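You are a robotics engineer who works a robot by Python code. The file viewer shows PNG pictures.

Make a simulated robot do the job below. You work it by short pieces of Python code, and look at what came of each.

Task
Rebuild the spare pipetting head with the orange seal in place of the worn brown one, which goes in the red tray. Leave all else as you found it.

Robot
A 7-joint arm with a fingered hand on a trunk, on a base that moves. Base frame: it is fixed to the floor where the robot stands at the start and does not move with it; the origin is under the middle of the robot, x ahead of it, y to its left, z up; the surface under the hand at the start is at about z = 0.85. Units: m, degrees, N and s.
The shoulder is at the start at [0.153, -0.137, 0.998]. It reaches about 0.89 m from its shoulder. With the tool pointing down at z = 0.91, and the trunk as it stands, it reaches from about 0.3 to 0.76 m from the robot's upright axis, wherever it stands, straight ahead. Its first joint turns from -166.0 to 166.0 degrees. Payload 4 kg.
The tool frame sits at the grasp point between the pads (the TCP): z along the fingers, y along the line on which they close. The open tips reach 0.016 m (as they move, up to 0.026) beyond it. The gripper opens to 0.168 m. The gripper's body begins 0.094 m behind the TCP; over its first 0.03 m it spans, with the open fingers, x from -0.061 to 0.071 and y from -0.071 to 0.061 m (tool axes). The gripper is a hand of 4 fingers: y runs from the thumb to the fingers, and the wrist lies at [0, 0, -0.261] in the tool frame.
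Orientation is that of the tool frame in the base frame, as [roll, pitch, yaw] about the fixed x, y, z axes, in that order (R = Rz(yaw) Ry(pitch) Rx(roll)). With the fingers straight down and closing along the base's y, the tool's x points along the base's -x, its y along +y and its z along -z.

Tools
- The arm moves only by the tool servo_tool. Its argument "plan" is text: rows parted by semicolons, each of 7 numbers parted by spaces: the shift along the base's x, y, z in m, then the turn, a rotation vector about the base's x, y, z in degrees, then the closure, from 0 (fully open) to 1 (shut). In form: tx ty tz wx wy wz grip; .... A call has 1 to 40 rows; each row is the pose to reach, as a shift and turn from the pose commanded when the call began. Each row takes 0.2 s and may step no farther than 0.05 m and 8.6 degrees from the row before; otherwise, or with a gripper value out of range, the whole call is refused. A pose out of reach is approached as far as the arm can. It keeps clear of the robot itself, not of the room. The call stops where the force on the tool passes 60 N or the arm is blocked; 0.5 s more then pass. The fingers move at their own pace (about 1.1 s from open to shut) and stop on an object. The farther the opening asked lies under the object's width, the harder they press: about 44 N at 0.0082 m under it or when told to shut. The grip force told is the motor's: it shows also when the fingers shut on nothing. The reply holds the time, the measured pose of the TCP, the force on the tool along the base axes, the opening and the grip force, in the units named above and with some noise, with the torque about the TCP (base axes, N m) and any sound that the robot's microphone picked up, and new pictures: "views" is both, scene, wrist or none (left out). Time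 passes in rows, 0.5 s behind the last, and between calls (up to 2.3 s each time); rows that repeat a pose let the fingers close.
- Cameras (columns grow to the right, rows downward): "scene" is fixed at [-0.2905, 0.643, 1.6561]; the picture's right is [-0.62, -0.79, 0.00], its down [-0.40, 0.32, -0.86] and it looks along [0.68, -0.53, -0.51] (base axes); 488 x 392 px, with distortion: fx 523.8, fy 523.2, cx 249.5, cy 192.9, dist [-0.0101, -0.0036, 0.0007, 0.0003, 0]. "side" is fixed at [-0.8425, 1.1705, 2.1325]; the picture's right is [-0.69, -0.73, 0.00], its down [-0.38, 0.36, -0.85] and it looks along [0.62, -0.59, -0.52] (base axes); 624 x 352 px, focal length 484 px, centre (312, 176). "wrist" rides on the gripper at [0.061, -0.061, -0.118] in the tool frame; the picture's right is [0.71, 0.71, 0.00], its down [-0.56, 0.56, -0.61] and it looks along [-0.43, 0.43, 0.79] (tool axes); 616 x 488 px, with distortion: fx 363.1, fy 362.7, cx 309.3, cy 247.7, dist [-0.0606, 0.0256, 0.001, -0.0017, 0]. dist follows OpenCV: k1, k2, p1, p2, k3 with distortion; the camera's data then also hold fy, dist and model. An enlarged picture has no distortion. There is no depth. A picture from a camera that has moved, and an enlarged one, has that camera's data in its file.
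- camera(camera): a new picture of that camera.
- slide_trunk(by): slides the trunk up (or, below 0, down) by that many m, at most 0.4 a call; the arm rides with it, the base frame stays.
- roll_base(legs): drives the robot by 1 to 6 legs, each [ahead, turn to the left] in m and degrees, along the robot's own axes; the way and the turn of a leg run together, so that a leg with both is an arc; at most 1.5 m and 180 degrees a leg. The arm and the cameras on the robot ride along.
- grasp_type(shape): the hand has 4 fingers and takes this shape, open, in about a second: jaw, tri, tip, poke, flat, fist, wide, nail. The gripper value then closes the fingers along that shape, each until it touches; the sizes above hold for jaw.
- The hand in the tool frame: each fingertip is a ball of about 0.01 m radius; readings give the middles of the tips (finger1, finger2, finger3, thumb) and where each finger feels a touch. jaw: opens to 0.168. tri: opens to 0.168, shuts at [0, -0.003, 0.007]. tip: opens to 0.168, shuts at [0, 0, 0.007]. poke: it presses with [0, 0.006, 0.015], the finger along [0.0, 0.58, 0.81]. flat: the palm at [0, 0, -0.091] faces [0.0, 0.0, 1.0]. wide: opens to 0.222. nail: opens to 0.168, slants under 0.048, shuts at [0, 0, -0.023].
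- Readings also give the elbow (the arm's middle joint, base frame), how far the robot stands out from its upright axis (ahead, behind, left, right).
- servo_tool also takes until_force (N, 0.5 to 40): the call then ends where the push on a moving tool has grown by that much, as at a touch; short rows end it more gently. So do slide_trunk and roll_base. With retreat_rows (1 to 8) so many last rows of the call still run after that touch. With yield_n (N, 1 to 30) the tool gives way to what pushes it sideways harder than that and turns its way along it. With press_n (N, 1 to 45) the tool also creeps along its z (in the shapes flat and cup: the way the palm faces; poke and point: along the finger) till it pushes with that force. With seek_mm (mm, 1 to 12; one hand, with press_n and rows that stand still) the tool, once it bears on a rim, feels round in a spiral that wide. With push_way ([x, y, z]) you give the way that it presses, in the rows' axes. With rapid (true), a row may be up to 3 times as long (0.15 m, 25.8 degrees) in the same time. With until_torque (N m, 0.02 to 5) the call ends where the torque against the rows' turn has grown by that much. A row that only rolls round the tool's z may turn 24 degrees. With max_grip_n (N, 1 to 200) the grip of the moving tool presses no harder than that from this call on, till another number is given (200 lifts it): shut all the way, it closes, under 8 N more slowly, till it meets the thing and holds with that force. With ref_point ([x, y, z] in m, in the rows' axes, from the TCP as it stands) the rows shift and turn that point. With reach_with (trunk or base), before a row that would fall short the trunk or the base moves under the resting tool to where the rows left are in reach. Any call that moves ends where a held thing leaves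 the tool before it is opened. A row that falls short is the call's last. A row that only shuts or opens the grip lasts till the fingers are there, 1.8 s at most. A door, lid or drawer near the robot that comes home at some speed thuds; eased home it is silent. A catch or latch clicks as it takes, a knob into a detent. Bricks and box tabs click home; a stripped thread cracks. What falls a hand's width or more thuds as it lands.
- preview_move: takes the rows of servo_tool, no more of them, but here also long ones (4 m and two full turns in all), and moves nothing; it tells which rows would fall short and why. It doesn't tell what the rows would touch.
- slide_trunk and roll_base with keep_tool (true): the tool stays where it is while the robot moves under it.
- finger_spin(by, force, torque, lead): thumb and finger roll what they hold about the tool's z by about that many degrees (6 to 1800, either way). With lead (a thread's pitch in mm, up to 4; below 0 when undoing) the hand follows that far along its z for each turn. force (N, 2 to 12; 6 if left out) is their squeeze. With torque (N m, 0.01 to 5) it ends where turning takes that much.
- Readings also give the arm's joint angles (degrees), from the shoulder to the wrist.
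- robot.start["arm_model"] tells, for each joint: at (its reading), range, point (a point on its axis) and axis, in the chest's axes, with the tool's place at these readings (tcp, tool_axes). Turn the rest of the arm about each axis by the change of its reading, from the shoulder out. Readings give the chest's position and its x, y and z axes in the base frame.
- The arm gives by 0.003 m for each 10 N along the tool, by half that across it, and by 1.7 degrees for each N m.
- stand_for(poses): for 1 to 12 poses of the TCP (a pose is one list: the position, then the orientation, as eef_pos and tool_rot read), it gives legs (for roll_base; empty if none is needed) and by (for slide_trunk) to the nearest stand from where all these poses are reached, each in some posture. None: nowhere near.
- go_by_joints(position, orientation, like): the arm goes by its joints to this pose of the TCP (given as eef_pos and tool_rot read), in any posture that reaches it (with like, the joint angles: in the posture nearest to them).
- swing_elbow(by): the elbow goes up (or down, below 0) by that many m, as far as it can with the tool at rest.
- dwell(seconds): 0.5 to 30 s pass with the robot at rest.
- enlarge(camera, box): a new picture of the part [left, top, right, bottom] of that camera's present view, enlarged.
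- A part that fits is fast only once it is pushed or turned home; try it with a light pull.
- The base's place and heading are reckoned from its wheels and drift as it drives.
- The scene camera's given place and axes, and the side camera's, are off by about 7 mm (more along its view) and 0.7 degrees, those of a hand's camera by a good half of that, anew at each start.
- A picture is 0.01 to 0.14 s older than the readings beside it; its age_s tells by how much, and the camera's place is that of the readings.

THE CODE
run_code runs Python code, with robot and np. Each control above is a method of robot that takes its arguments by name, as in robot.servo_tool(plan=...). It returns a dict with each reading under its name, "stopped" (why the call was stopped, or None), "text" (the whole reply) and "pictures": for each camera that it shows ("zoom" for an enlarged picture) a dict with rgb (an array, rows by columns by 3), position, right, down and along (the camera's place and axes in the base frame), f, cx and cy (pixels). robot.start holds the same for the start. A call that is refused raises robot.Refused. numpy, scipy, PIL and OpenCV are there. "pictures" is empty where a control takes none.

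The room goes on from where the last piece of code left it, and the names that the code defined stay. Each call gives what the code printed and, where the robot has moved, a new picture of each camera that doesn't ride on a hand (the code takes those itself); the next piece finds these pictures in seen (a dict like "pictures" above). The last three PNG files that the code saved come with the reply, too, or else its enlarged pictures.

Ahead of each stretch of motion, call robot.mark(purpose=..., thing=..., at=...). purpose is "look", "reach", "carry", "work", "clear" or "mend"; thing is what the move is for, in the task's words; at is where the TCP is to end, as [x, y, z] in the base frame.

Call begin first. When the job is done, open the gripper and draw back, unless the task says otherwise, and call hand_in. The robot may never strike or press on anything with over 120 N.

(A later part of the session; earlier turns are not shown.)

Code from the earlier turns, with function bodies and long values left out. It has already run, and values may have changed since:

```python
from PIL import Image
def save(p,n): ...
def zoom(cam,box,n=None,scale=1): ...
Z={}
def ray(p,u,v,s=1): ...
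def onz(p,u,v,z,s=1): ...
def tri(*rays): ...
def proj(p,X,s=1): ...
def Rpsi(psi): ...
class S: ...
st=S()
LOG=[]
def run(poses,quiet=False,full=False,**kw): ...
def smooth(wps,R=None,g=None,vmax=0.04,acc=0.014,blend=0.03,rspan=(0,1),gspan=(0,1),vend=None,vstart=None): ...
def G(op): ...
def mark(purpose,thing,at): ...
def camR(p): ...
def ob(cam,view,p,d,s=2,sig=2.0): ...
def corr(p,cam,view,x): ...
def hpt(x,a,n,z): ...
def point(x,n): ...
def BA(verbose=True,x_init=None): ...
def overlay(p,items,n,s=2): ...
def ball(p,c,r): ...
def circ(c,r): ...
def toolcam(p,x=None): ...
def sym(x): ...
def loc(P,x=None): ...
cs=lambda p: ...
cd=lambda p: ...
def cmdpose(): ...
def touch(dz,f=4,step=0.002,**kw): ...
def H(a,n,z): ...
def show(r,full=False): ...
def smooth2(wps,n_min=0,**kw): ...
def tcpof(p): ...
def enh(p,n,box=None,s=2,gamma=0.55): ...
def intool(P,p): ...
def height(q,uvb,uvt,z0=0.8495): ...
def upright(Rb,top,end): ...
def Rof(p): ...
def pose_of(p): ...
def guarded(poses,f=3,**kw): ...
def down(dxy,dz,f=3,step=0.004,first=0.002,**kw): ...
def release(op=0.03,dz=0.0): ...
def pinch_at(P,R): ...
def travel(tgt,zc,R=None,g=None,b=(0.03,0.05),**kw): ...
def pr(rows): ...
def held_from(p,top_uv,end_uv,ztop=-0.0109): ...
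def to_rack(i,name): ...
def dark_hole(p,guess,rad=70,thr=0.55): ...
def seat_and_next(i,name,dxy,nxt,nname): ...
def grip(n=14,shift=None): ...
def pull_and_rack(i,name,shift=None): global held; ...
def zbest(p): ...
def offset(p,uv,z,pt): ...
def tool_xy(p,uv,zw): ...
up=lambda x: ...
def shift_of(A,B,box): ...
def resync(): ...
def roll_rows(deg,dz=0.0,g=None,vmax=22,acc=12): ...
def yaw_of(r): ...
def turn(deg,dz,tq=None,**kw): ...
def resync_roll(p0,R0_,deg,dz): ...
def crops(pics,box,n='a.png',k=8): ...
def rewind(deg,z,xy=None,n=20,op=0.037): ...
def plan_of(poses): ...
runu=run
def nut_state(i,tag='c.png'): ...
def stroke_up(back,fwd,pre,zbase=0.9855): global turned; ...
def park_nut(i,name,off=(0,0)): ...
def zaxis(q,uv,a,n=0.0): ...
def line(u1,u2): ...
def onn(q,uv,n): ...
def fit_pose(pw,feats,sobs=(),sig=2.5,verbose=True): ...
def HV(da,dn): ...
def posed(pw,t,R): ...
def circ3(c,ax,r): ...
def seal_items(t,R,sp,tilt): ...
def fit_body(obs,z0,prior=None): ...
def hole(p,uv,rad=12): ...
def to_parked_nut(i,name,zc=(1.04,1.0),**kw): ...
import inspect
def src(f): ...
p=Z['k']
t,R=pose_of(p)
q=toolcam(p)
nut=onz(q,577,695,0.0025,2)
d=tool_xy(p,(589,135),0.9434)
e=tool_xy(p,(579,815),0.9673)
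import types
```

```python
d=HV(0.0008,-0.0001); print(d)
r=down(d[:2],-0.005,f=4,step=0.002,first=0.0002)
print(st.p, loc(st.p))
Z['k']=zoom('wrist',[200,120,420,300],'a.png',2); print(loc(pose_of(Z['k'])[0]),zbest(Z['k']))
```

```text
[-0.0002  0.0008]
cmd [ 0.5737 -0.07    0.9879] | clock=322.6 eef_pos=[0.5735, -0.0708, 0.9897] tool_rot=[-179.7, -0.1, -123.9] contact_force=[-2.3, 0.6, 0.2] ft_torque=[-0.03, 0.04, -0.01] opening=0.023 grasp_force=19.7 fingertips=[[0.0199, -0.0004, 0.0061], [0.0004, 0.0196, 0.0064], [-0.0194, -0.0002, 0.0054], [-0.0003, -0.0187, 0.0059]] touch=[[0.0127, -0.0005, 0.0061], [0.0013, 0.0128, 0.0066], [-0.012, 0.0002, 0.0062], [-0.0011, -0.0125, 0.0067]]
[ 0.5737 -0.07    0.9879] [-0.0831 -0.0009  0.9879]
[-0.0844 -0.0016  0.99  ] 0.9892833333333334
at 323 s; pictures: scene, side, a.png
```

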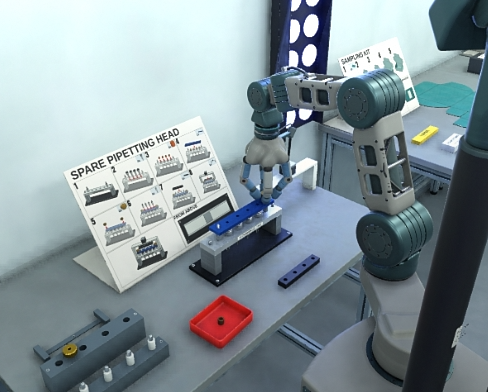

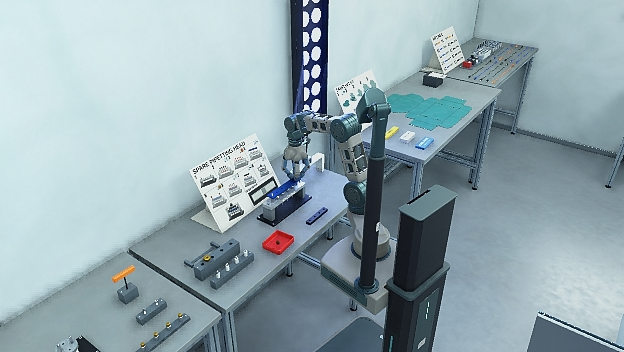

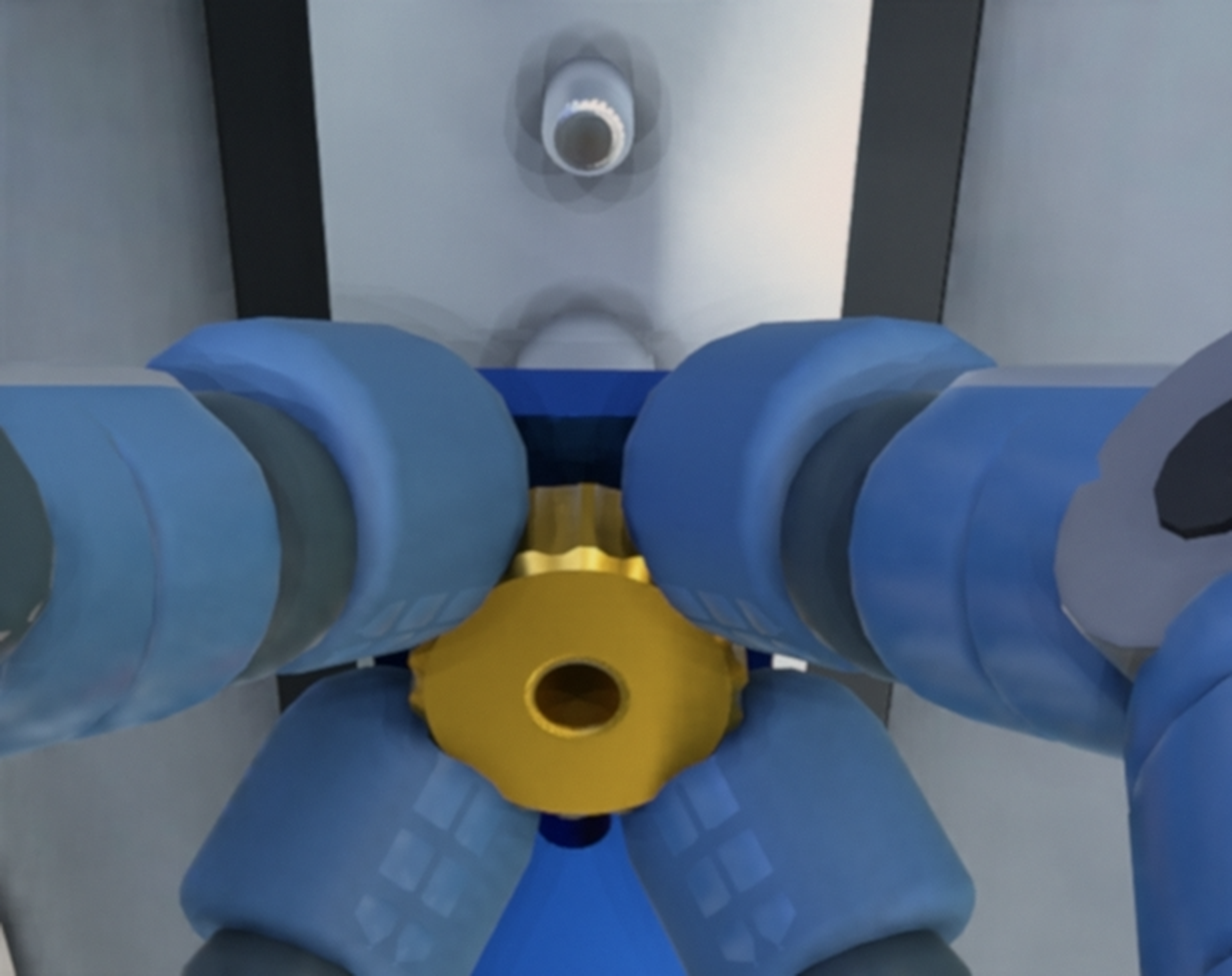

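```python
def cw(deg,dz,xy,tq=0.3,press=None):
    p0,R0_=st.p.copy(),st.R.copy()
    rows=roll_rows(-deg,dz)
    sh=np.r_[np.array(xy)-st.p[:2],0]
    rows=[(p+sh*min(1,(k+1)/3),R,g) for k,(p,R,g) in enumerate(rows)]
    kw={'until_torque':tq}
    if press: kw['press_n']=press
    r=run(rows,quiet=True,**kw)
    if r['stopped']: st.p,st.R=resync_roll(p0,R0_,-deg,dz)
    elif press:
        B=cmdpose(); A=np.array(r['fingertips']); st.p=B.mean(0)-st.R@A.mean(0)
    show(r); print('   joints',r['joint angles']); return r
mark('work','right thumb nut',[0.5738,-0.0706,0.9875])
r=cw(296,-0.0006,(0.5738,-0.0706),tq=0.35,press=4)
Z['k']=zoom('wrist',[200,120,420,300],'a.png',2); print(loc(pose_of(Z['k'])[0]),zbest(Z['k']))
```

```text
cmd [ 0.5745 -0.0703  0.9868] | clock=326.4 eef_pos=[0.5732, -0.07, 0.9881] tool_rot=[-180.0, 0.1, -59.7] contact_force=[-3.4, 0.8, 3.5] ft_torque=[-0.02, 0.01, 0.06] opening=0.0229 grasp_force=20.0 fingertips=[[0.0199, -0.0004, 0.0061], [0.0004, 0.0196, 0.0064], [-0.0194, -0.0002, 0.0054], [-0.0003, -0.0187, 0.0059]] touch=[[0.0131, -0.0008, 0.0058], [0.0015, 0.014, 0.0054], [-0.0126, 0.0009, 0.0059], [-0.0013, -0.0128, 0.0061]]
   joints [-6.6, 21.2, 10.1, 102.3, -0.3, 67.5, 135.5]
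[-0.0838  0.0004  0.9875] 0.9875166666666667
at 326 s; pictures: scene, side, a.png
```

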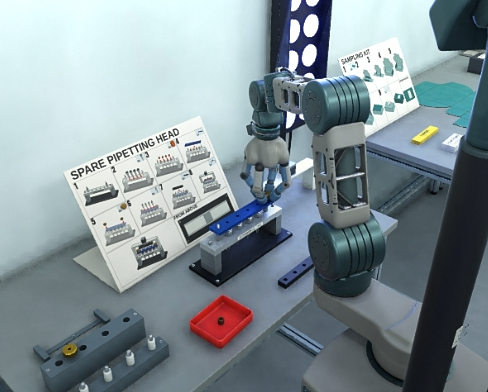

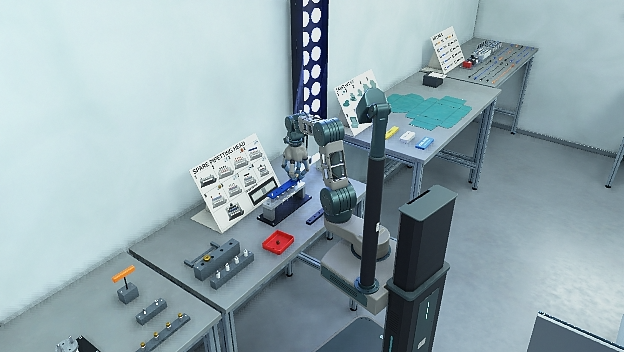

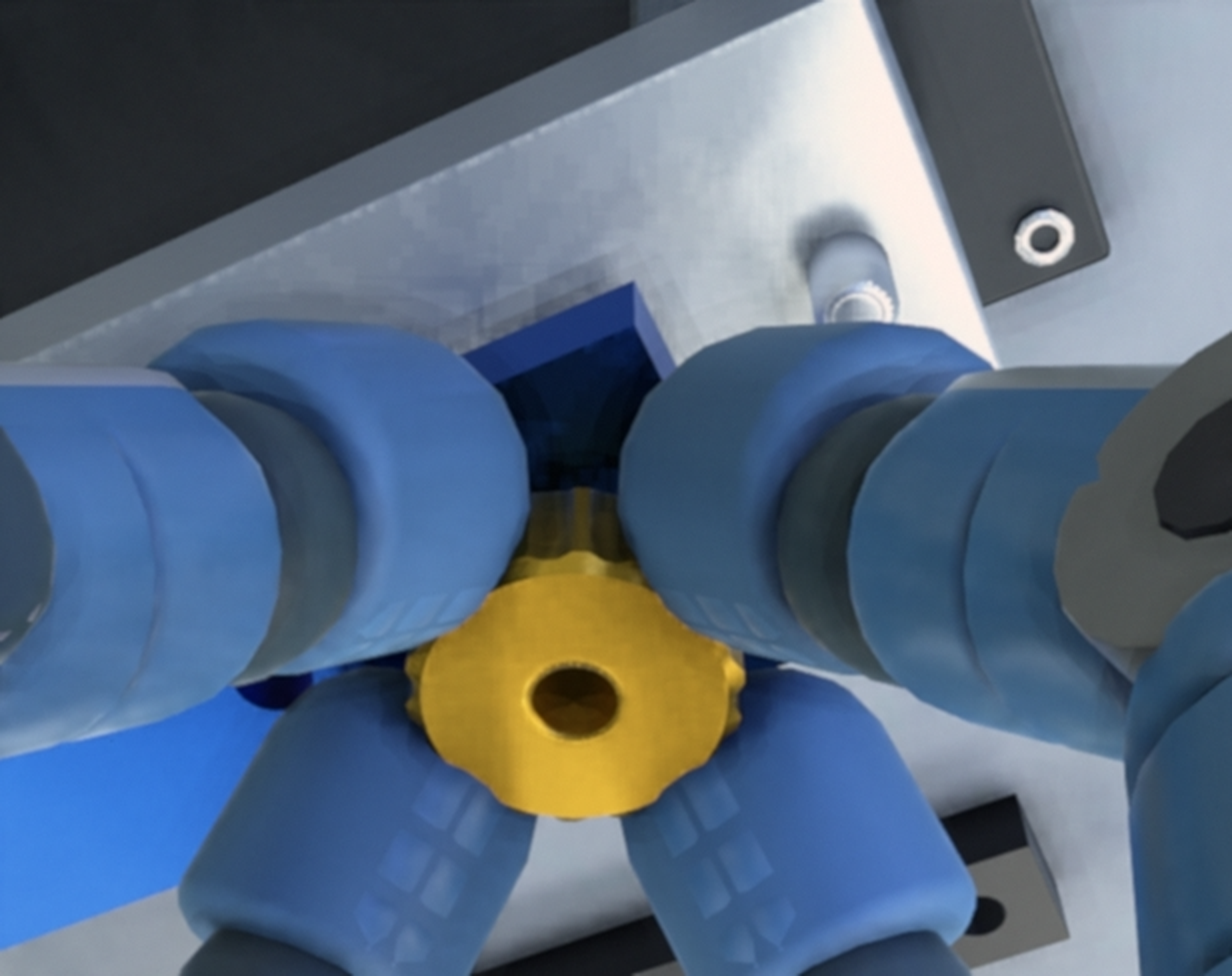

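```python
st.p[:2]=(0.5738,-0.0706)
XY=(0.5735,-0.0706)
r=rewind(296,0.9880,XY)
r=cw(296,-0.0012,XY,tq=0.3)
Z['k']=zoom('wrist',[200,120,420,300],'a.png',2); print(loc(pose_of(Z['k'])[0]),zbest(Z['k']))
```

```text
cmd [ 0.5735 -0.0706  0.988 ] | clock=332.7 eef_pos=[0.5725, -0.0694, 0.9872] tool_rot=[179.8, -0.2, -124.2] contact_force=[-1.4, 1.4, -0.7] ft_torque=[0.04, 0.08, 0.01] opening=0.0229 grasp_force=20.0 fingertips=[[0.0199, -0.0004, 0.0061], [0.0, 0.0198, 0.0062], [-0.0194, -0.0002, 0.0054], [-0.0003, -0.0182, 0.0049]] touch=[[0.0121, 0.0, 0.0061], [0.0002, 0.0125, 0.0063], [-0.0134, -0.0004, 0.0059], [0.0003, -0.0118, 0.0053]]
cmd [ 0.5735 -0.0706  0.9868] | clock=336.4 eef_pos=[0.5733, -0.0703, 0.9865] tool_rot=[179.9, 0.2, -60.6] contact_force=[-2.6, 1.0, 0.1] ft_torque=[-0.04, 0.06, 0.01] opening=0.0229 grasp_force=19.8 fingertips=[[0.0199, -0.0004, 0.0061], [0.0, 0.0192, 0.0074], [-0.0194, -0.0002, 0.0054], [-0.0002, -0.0186, 0.0052]] touch=[[0.0125, 0.0002, 0.0057], [0.0, 0.0127, 0.0066], [-0.0125, 0.0003, 0.0061], [0.0004, -0.0126, 0.0056]]
   joints [-7.7, 22.6, 10.6, 102.0, -0.1, 67.6, 135.6]
[-0.0832  0.0007  0.9876] 0.9869
at 336 s; pictures: scene, side, a.png
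```

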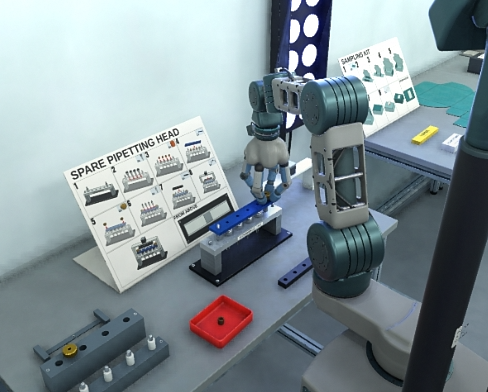

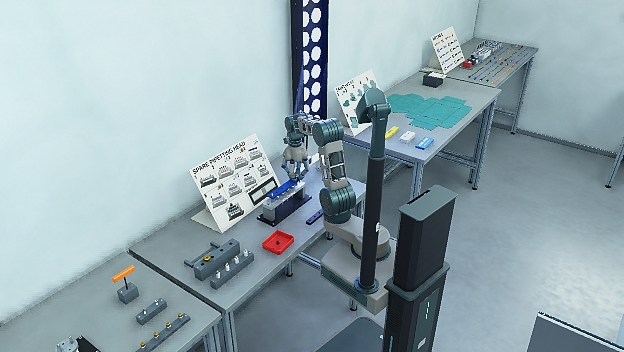

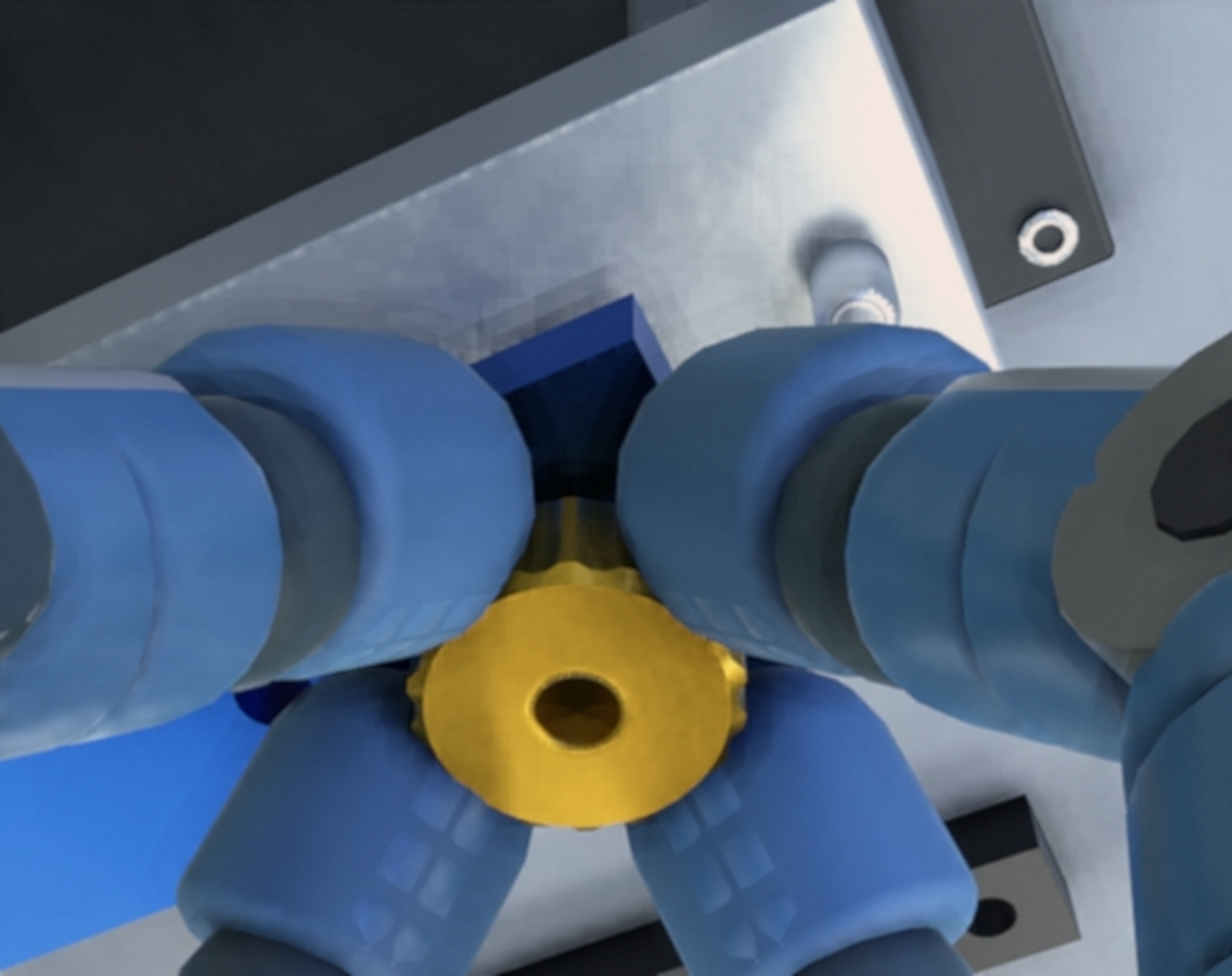

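```python
XY=(0.5733,-0.0706)
r=rewind(296,0.9876,XY)
r=cw(296,-0.0009,XY,tq=0.3)
Z['k2']=zoom('wrist',[200,120,420,300],'a.png',2); print(loc(pose_of(Z['k2'])[0]),zbest(Z['k2']))
```

```text
cmd [ 0.5733 -0.0706  0.9876] | clock=342.3 eef_pos=[0.575, -0.0704, 0.9887] tool_rot=[179.9, -0.1, -123.9] contact_force=[-0.9, 0.1, 1.3] ft_torque=[0.05, 0.02, 0.01] opening=0.0213 grasp_force=13.9 fingertips=[[0.0197, 0.0004, 0.0055], [0.0, 0.0211, 0.0073], [-0.0194, -0.0002, 0.0054], [-0.0006, -0.0179, 0.0054]] touch=[[0.0127, 0.0004, 0.0065], [0.0005, 0.0143, 0.0058], [-0.0123, -0.0002, 0.0064], [-0.0001, -0.0112, 0.006]]
cmd [ 0.5733 -0.0706  0.9867] | clock=345.9 eef_pos=[0.5738, -0.0698, 0.987] tool_rot=[179.8, 0.3, -60.1] contact_force=[-2.5, 3.5, -0.3] ft_torque=[-0.01, 0.09, 0.02] opening=0.0222 grasp_force=20.0 fingertips=[[0.0182, -0.0001, 0.0062], [0.0005, 0.0204, 0.0058], [-0.0194, -0.0002, 0.0054], [0.0001, -0.0173, 0.0049]] touch=[[0.0132, 0.0008, 0.0058], [-0.0004, 0.0146, 0.0063], [-0.0119, 0.0001, 0.0051], [-0.0003, -0.0125, 0.0051]]
   joints [-6.6, 21.0, 10.6, 102.1, -0.2, 67.6, 135.7]
[-0.0826  0.0014  0.9859] 0.9864
at 346 s; pictures: scene, side, a.png
```

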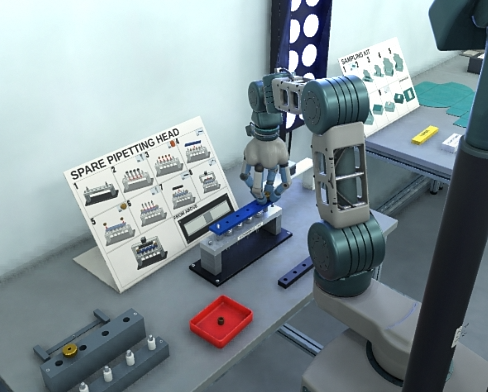

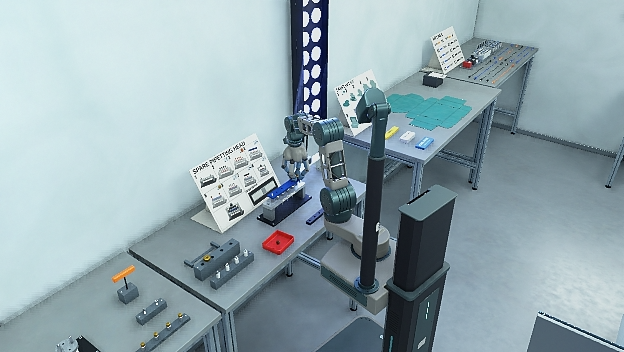

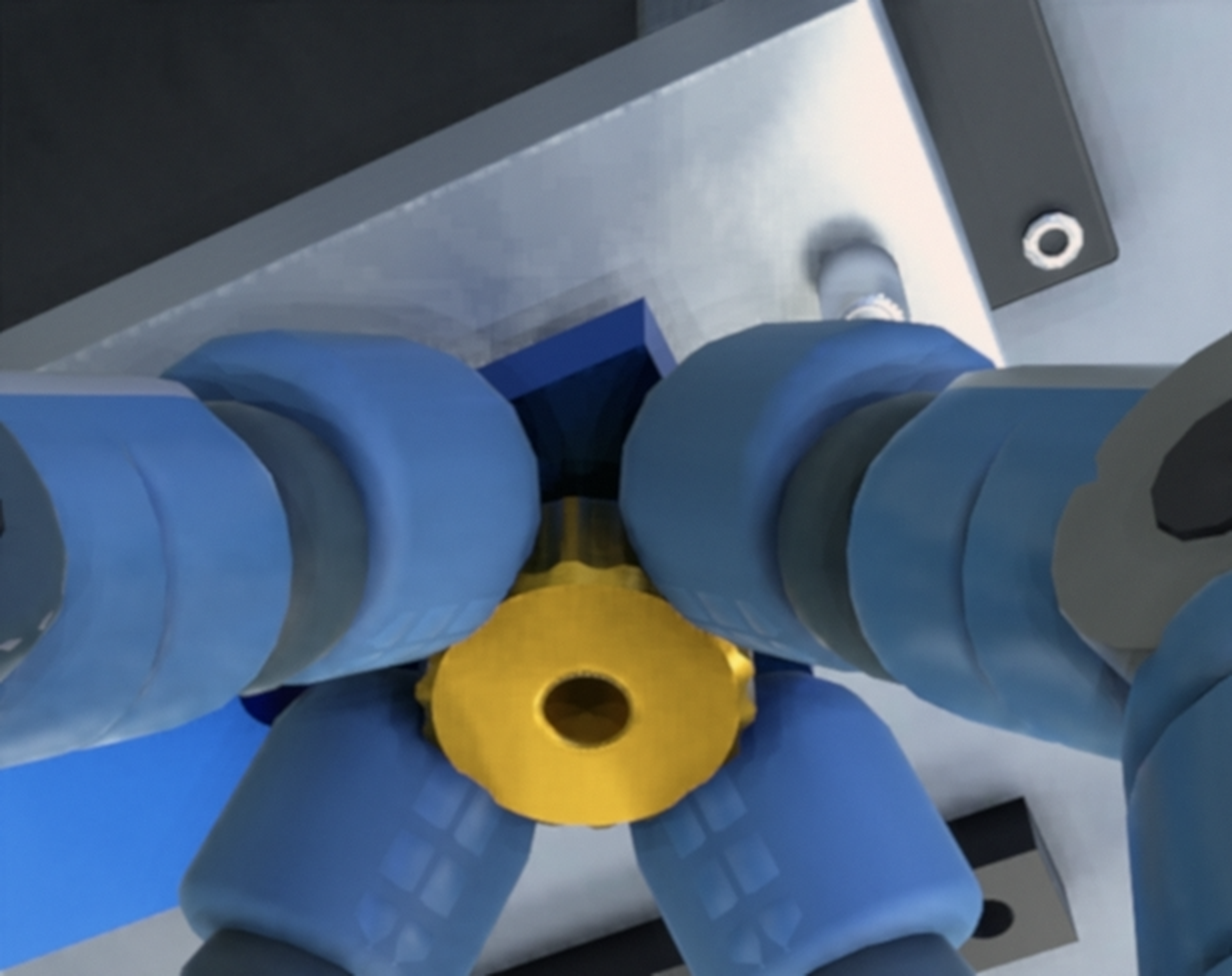

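```python
XY=(0.5733,-0.0704)
r=rewind(296,0.9872,XY)
r=cw(296,-0.0007,XY,tq=0.3)
Z['k']=zoom('wrist',[200,120,420,300],'a.png',2); print(loc(pose_of(Z['k'])[0]),zbest(Z['k']))
```

```text
cmd [ 0.5733 -0.0704  0.9872] | clock=351.5 eef_pos=[0.5759, -0.0702, 0.9879] tool_rot=[-180.0, -0.2, -124.0] contact_force=[-0.5, 0.1, 0.1] ft_torque=[0.06, 0.06, 0.01] opening=0.0211 grasp_force=13.4 fingertips=[[0.0203, -0.0003, 0.0059], [-0.0005, 0.021, 0.0069], [-0.0194, -0.0002, 0.0054], [0.0003, -0.0178, 0.006]] touch=[[0.013, 0.001, 0.0056], [-0.0012, 0.014, 0.0057], [-0.0119, -0.0008, 0.0063], [0.0008, -0.0116, 0.0058]]
cmd [ 0.5733 -0.0704  0.9865] | clock=355.1 eef_pos=[0.5746, -0.069, 0.9856] tool_rot=[179.9, 0.2, -60.1] contact_force=[-1.1, 2.5, 0.3] ft_torque=[0.01, 0.02, 0.05] opening=0.0213 grasp_force=20.0 fingertips=[[0.0192, -0.0006, 0.0062], [-0.0001, 0.0197, 0.0062], [-0.0178, -0.0005, 0.0053], [0.0003, -0.0178, 0.006]] touch=[[0.0132, -0.0009, 0.0059], [0.0014, 0.0141, 0.0056], [-0.0119, -0.0004, 0.0067], [-0.0007, -0.0109, 0.0066]]
   joints [-7.5, 22.2, 10.7, 102.0, -0.1, 67.6, 135.4]
[-0.0842  0.0012  0.9865] 0.9861000000000001
at 355 s; pictures: scene, side, a.png
```

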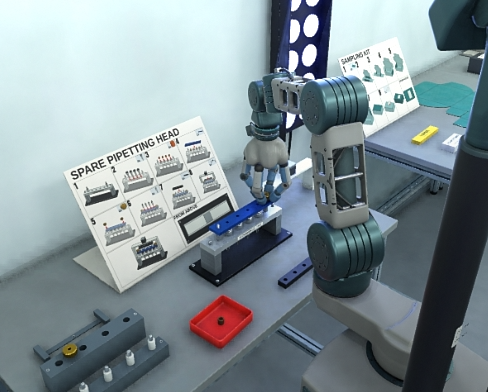

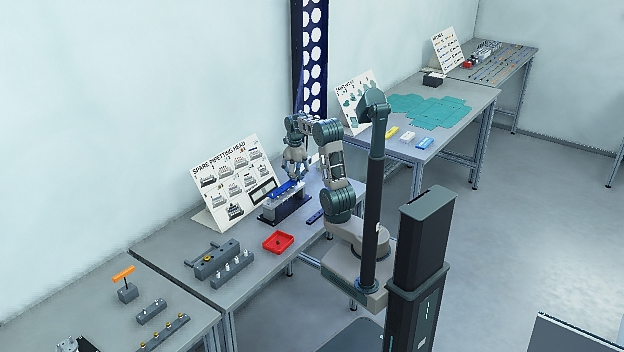

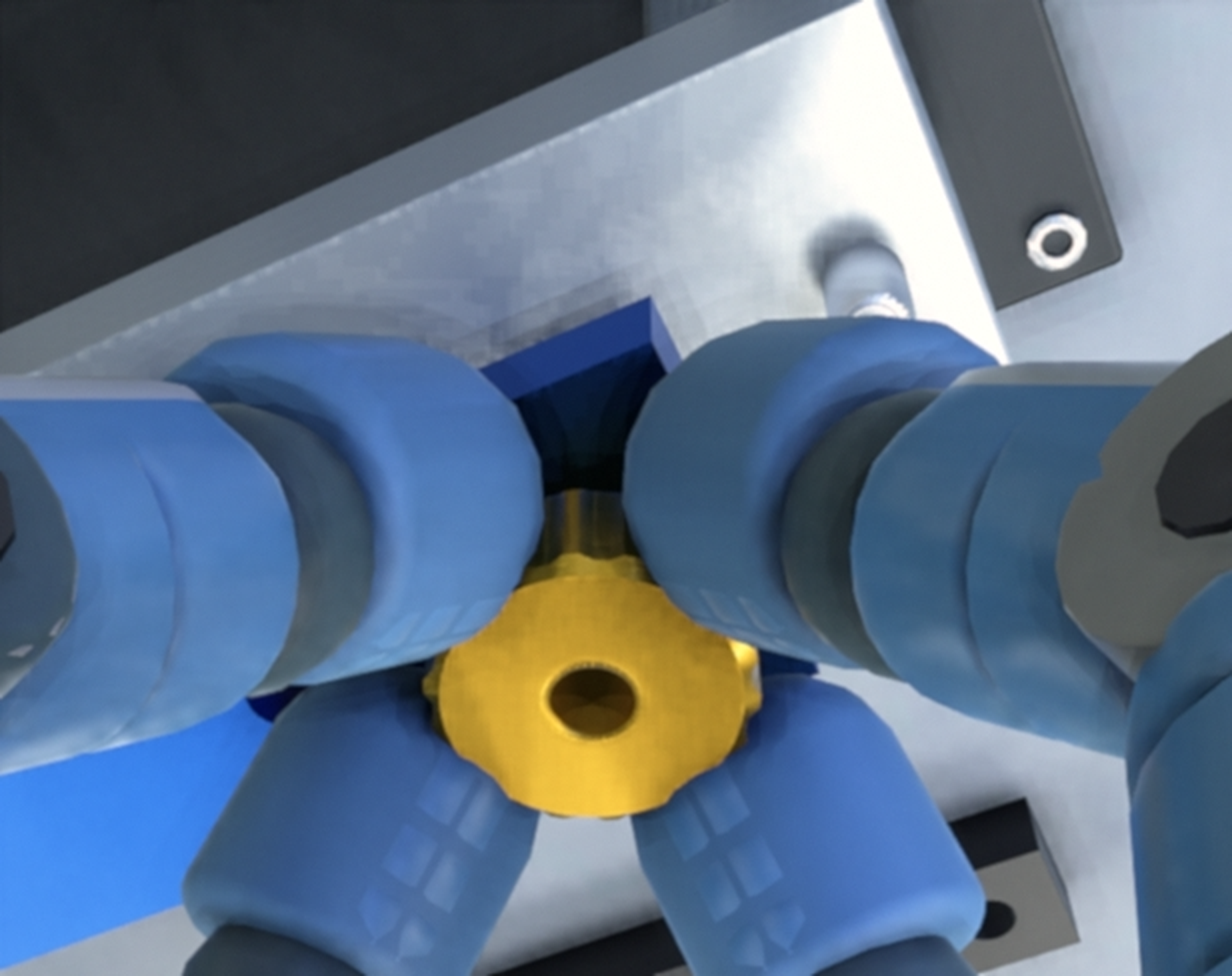

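```python
p=Z['k']; t,R=pose_of(p); q=toolcam(p)
B=cmdpose(); A=np.array(LOG[-1]['fingertips']); print('cmd est',B.mean(0)-st.R@A.mean(0),st.p,t)
c=tool_xy(p,(651,344),0.9673); print('plate corner',loc(t+R@c))
for zt in (0.9832,0.984,0.985):
    n=tool_xy(p,(594,700),zt); print(zt,n,R@n,loc(t+R@n), 'rel. to corner',loc(t+R@n)-loc(t+R@c))
Z['ks']=zoom('scene',[195,175,290,255],'c.png',2)
```

```text
cmd est [ 0.5737 -0.0704  0.9863] [ 0.5733 -0.0704  0.9865] [ 0.576  -0.0708  0.9865]
plate corner [-0.0986  0.0184  0.9676]
0.9832 [0.0003 0.0017 0.0029] [-0.0013 -0.0011 -0.0029] [-0.0851 -0.0003  0.9836] rel. to corner [ 0.0135 -0.0186  0.016 ]
0.984 [0.0007 0.0012 0.0021] [-0.0007 -0.0012 -0.0021] [-0.0853  0.0003  0.9844] rel. to corner [ 0.0132 -0.0181  0.0168]
0.985 [0.0013 0.0007 0.0011] [ 0.     -0.0014 -0.0011] [-0.0857  0.001   0.9854] rel. to corner [ 0.0129 -0.0174  0.0178]
at 355 s; pictures: scene, side, c.png
```

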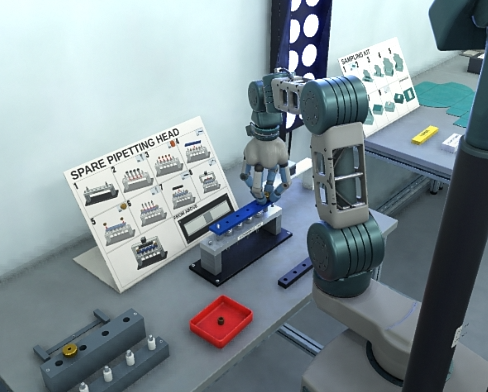

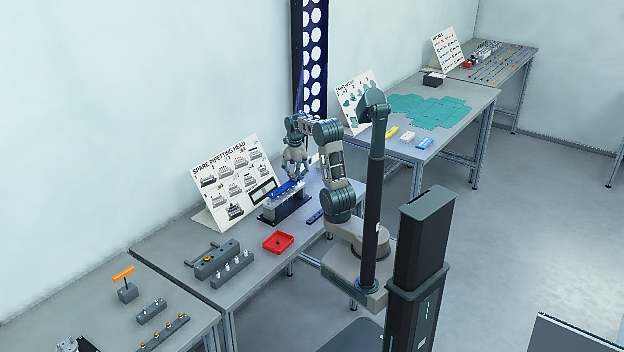

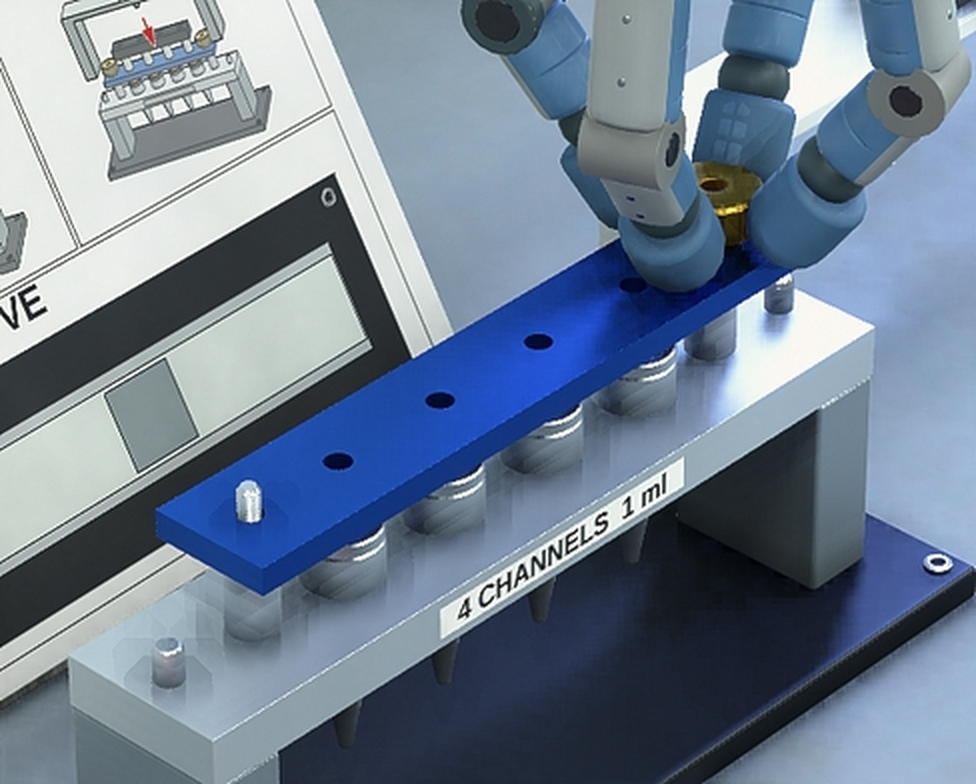

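```python
def cw(deg,dz,xy,tq=0.3,press=None,vmax=22):
    p0,R0_=st.p.copy(),st.R.copy()
    rows=roll_rows(-deg,dz,vmax=vmax)
    sh=np.r_[np.array(xy)-st.p[:2],0]
    rows=[(p+sh*min(1,(k+1)/3),R,g) for k,(p,R,g) in enumerate(rows)]
    kw={'until_torque':tq}
    if press: kw['press_n']=press
    r=run(rows,quiet=True,**kw)
    if r['stopped']: st.p,st.R=resync_roll(p0,R0_,-deg,dz)
    elif press:
        B=cmdpose(); A=np.array(r['fingertips']); st.p[2]=(B.mean(0)-st.R@A.mean(0))[2]
    show(r); print('   joints',r['joint angles']); return r
XY=(0.5728,-0.0708)
r=rewind(296,0.9870,XY)
r=cw(296,-0.0005,XY,tq=0.3,vmax=12)
Z['k']=zoom('wrist',[200,120,420,300],'a.png',2); print(loc(pose_of(Z['k'])[0]),zbest(Z['k']))
Z['ks']=zoom('scene',[195,175,290,255],'c.png',2)
```

```text
cmd [ 0.5728 -0.0708  0.987 ] | clock=360.6 eef_pos=[0.5734, -0.0709, 0.9873] tool_rot=[-179.9, 0.0, -124.1] contact_force=[0.7, -0.4, 0.0] ft_torque=[0.04, 0.0, 0.04] opening=0.021 grasp_force=13.6 fingertips=[[0.0192, -0.0006, 0.0062], [0.0005, 0.0205, 0.0057], [-0.0197, 0.0004, 0.0061], [0.0003, -0.0178, 0.006]] touch=[[0.011, 0.0011, 0.0062], [-0.0012, 0.0137, 0.0056], [-0.0129, -0.0005, 0.007], [0.0014, -0.0113, 0.0064]]
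cmd [ 0.5728 -0.0708  0.9865] | clock=366.3 eef_pos=[0.5736, -0.07, 0.9872] tool_rot=[-180.0, 0.2, -59.8] contact_force=[0.3, 3.6, -1.1] ft_torque=[0.09, 0.04, 0.09] opening=0.0215 grasp_force=20.1 fingertips=[[0.0192, -0.0006, 0.0062], [0.0004, 0.0194, 0.0058], [-0.0189, 0.0002, 0.0068], [0.0003, -0.0178, 0.006]] touch=[[0.0126, 0.0006, 0.0054], [-0.0009, 0.0151, 0.0061], [-0.0133, -0.0009, 0.0059], [0.0016, -0.0125, 0.005]]
   joints [-6.8, 21.6, 10.5, 102.1, -0.6, 67.5, 135.8]
[-0.0834  0.0011  0.9859] 0.9864999999999999
at 366 s; pictures: scene, side, a.png, c.png
```

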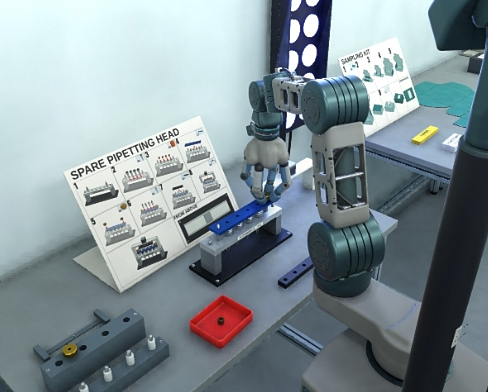

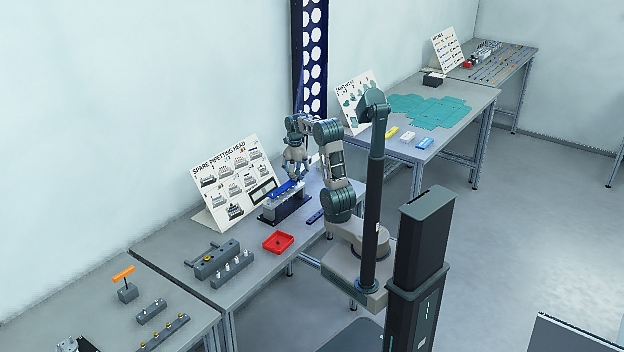

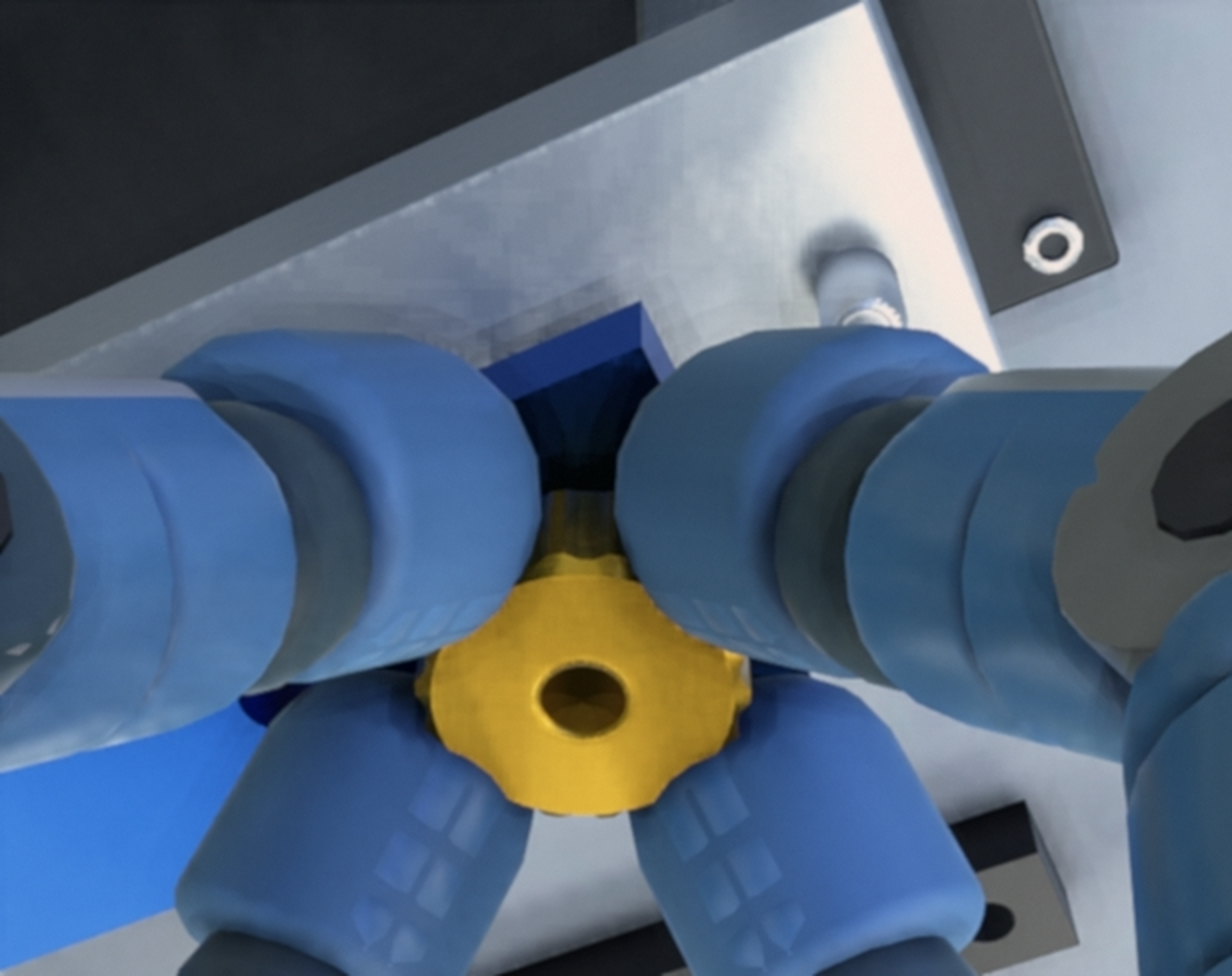

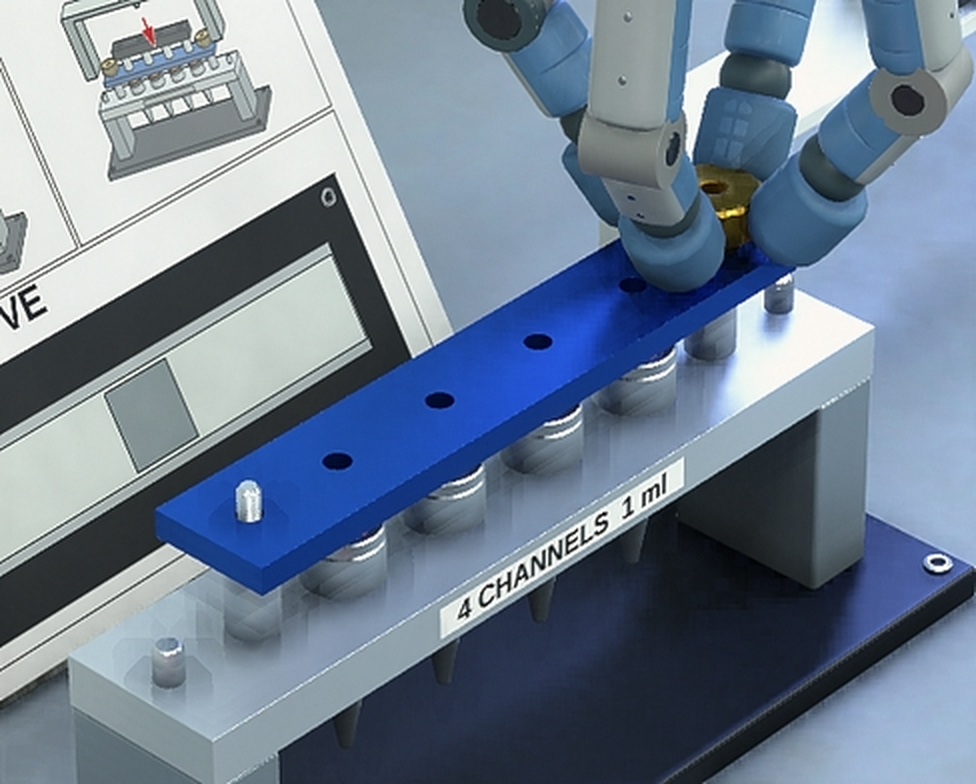

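```python
print([ (j['range']) for j in robot.start['arm_model']['joints']] if 'joints' in robot.start['arm_model'] else robot.start['arm_model'])
rows=roll_rows(-24,0,vmax=4)
print(robot.preview_move(plan=plan_of(rows))['text'][:200])
r=cw(24,0,XY,tq=0.2,vmax=4)
Z['k2']=zoom('wrist',[200,120,420,300],'a.png',2)
```

```text
{'at': [55.91, -30.93, -8.34, 87.68, -0.02, 100.66, -114.96], 'range': [[-164.0, 164.0], [-135.0, 135.0], [-84.0, 118.0], [2.0, 147.0], [-84.0, 84.0], [-115.0, 115.0], [-172.0, 172.0]], 'point': [[0.06, 0.0, -0.1597], [0.153, -0.1374, -0.0797], [0.153, -0.1374, 0.0001], [0.1508, -0.1364, 0.2648], [0.3332, -0.2214, 0.3392], [0.3999, -0.2524, 0.3531], [0.3999, -0.2524, 0.2831]], 'axis': [[0.0, 0.0, -1.0], [0.0, 0.0, -1.0], [0.4223, 0.9064, 0.0], [0.4223, 0.9064, 0.0], [0.1677, -0.0782, -0.9827], [0.422, 0.9066, -0.0001], [0.0, -0.0001, -1.0]], 'slides': [False, False, False, False, False, False, False], 'tcp': [0.3999, -0.2525, 0.0923], 'tool_axes': [[-1.0, 0.0001, 0.0], [0.0001, 1.0, -0.0001], [0.0, -0.0001, -1.0]]}
every row is in reach
fingertips at the last pose, as now bent (base frame): [[0.576, -0.09, 0.98], [0.554, -0.073, 0.98], [0.572, -0.052, 0.98], [0.591, -0.069, 0.98]]
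cmd [ 0.5728 -0.0708  0.9865] | clock=368.3 eef_pos=[0.5735, -0.0703, 0.9872] tool_rot=[180.0, 0.2, -83.5] contact_force=[2.2, 1.2, 0.0] ft_torque=[0.04, 0.0, 0.15] opening=0.0215 grasp_force=20.2 fingertips=[[0.0188, -0.0002, 0.0051], [0.0004, 0.0194, 0.0058], [-0.0189, 0.0002, 0.0068], [0.0003, -0.0178, 0.006]] touch=[[0.0117, 0.0012, 0.0053], [-0.0009, 0.0133, 0.0059], [-0.0127, -0.0016, 0.0054], [0.0009, -0.0112, 0.007]]
   joints [-10.0, 26.0, 11.1, 101.4, -0.4, 67.6, 158.0]
at 368 s; pictures: scene, side, a.png
```

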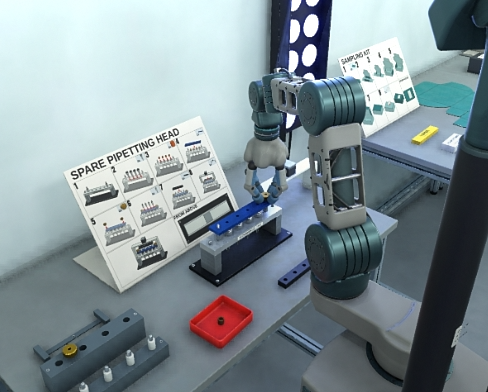

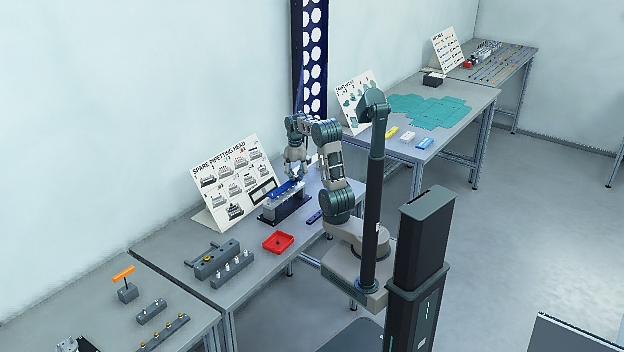

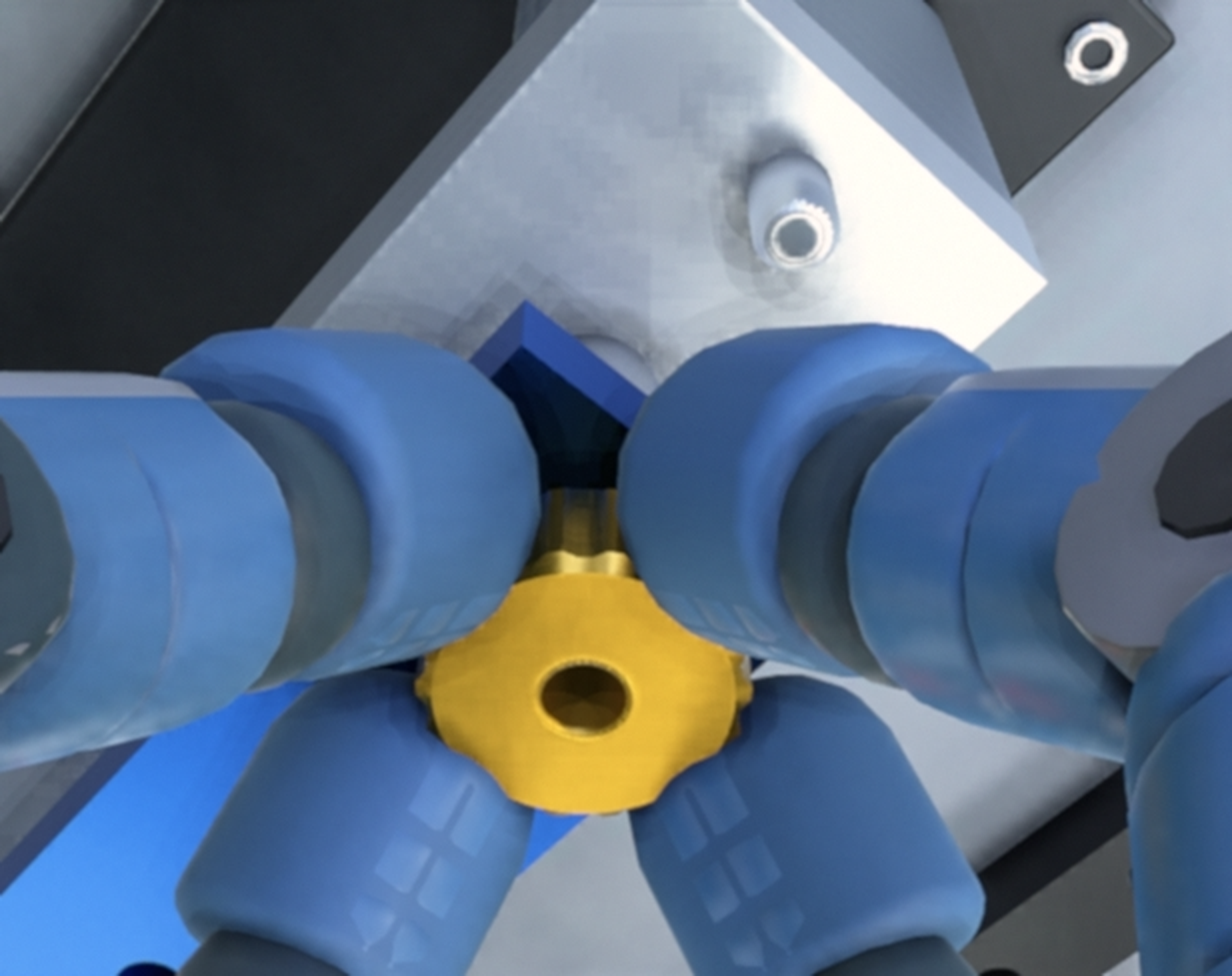

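```python
for i,r in enumerate(LOG):
    c=r.get('clock')
    tq=r.get('ft_torque')
    if tq is not None and (abs(tq[2])>0.045 or 'roll' in r['text'] or 'turn' in (r.get('stopped') or '')):
        known=set(robot.start.keys())
        extra=[l for l in r['text'].split('\n') if l.split(':')[0] not in known and not l.startswith('joints allow')]
        print(i,c,r['eef_pos'],r['tool_rot'],tq,r['grasp_force'],[e[:250] for e in extra if not e.startswith(('touch','heard'))])
Z['ks']=zoom('scene',[195,175,290,255],'c.png',2)
def crop(p,box,s=8): 
    im=Image.fromarray(p['rgb']).crop(box); return im.resize((im.width*s,im.height*s),Image.BICUBIC)
b=(330,70,390,130)
W=Image.new('RGB',(960,480)); W.paste(crop(Z['s7'],b),(0,0)); W.paste(crop(Z['ks'],b),(480,0)); W.save('b.png')
```

```text
3 9.0 [0.5594, 0.0123, 1.0684] [-180.0, 0.0, 99.7] [-0.01, -0.01, 0.06] 25.5 []
25 56.2 [0.5565, 0.0297, 0.9889] [180.0, -0.1, 119.9] [0.02, 0.01, 0.05] 0.1 []
45 118.4 [0.5409, 0.075, 0.9854] [179.9, -0.6, -91.8] [-0.03, 0.03, -0.02] 17.3 ['fingers rolled: -151.0', 'strokes: 3']
52 130.2 [0.5431, 0.0959, 0.9859] [179.7, 0.1, -110.0] [0.05, 0.05, -0.05] 20.9 []
53 130.2 [0.5431, 0.0959, 0.9859] [179.7, 0.1, -110.0] [0.05, 0.05, -0.05] 20.9 []
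55 139.4 [0.5439, 0.0945, 0.9883] [-179.9, 0.3, -109.7] [-0.01, -0.01, -0.05] 20.1 []
56 139.4 [0.5439, 0.0945, 0.9883] [-179.9, 0.3, -109.7] [-0.01, -0.01, -0.05] 20.1 []
58 148.3 [0.5435, 0.0947, 0.9892] [179.5, -0.1, -110.0] [-0.01, 0.01, -0.05] 19.6 []
59 148.3 [0.5435, 0.0947, 0.9892] [179.5, -0.1, -110.0] [-0.01, 0.01, -0.05] 19.6 []
83 220.3 [0.5745, -0.0713, 0.9892] [-179.8, -0.2, -59.9] [0.0, 0.01, -0.07] 12.9 []
84 224.3 [0.5729, -0.0718, 0.9894] [179.8, -0.3, -124.2] [-0.02, -0.02, -0.05] 19.4 []
85 224.3 [0.5729, -0.0718, 0.9894] [179.8, -0.3, -124.2] [-0.02, -0.02, -0.05] 19.4 []
135 326.4 [0.5732, -0.07, 0.9881] [-180.0, 0.1, -59.7] [-0.02, 0.01, 0.06] 20.0 []
136 326.4 [0.5732, -0.07, 0.9881] [-180.0, 0.1, -59.7] [-0.02, 0.01, 0.06] 20.0 []
144 355.1 [0.5746, -0.069, 0.9856] [179.9, 0.2, -60.1] [0.01, 0.02, 0.05] 20.0 []
145 355.1 [0.5746, -0.069, 0.9856] [179.9, 0.2, -60.1] [0.01, 0.02, 0.05] 20.0 []
147 366.3 [0.5736, -0.07, 0.9872] [-180.0, 0.2, -59.8] [0.09, 0.04, 0.09] 20.1 []
148 366.3 [0.5736, -0.07, 0.9872] [-180.0, 0.2, -59.8] [0.09, 0.04, 0.09] 20.1 []
149 368.3 [0.5735, -0.0703, 0.9872] [180.0, 0.2, -83.5] [0.04, 0.0, 0.15] 20.2 []
150 368.3 [0.5735, -0.0703, 0.9872] [180.0, 0.2, -83.5] [0.04, 0.0, 0.15] 20.2 []
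at 368 s; pictures: c.png, b.png
```

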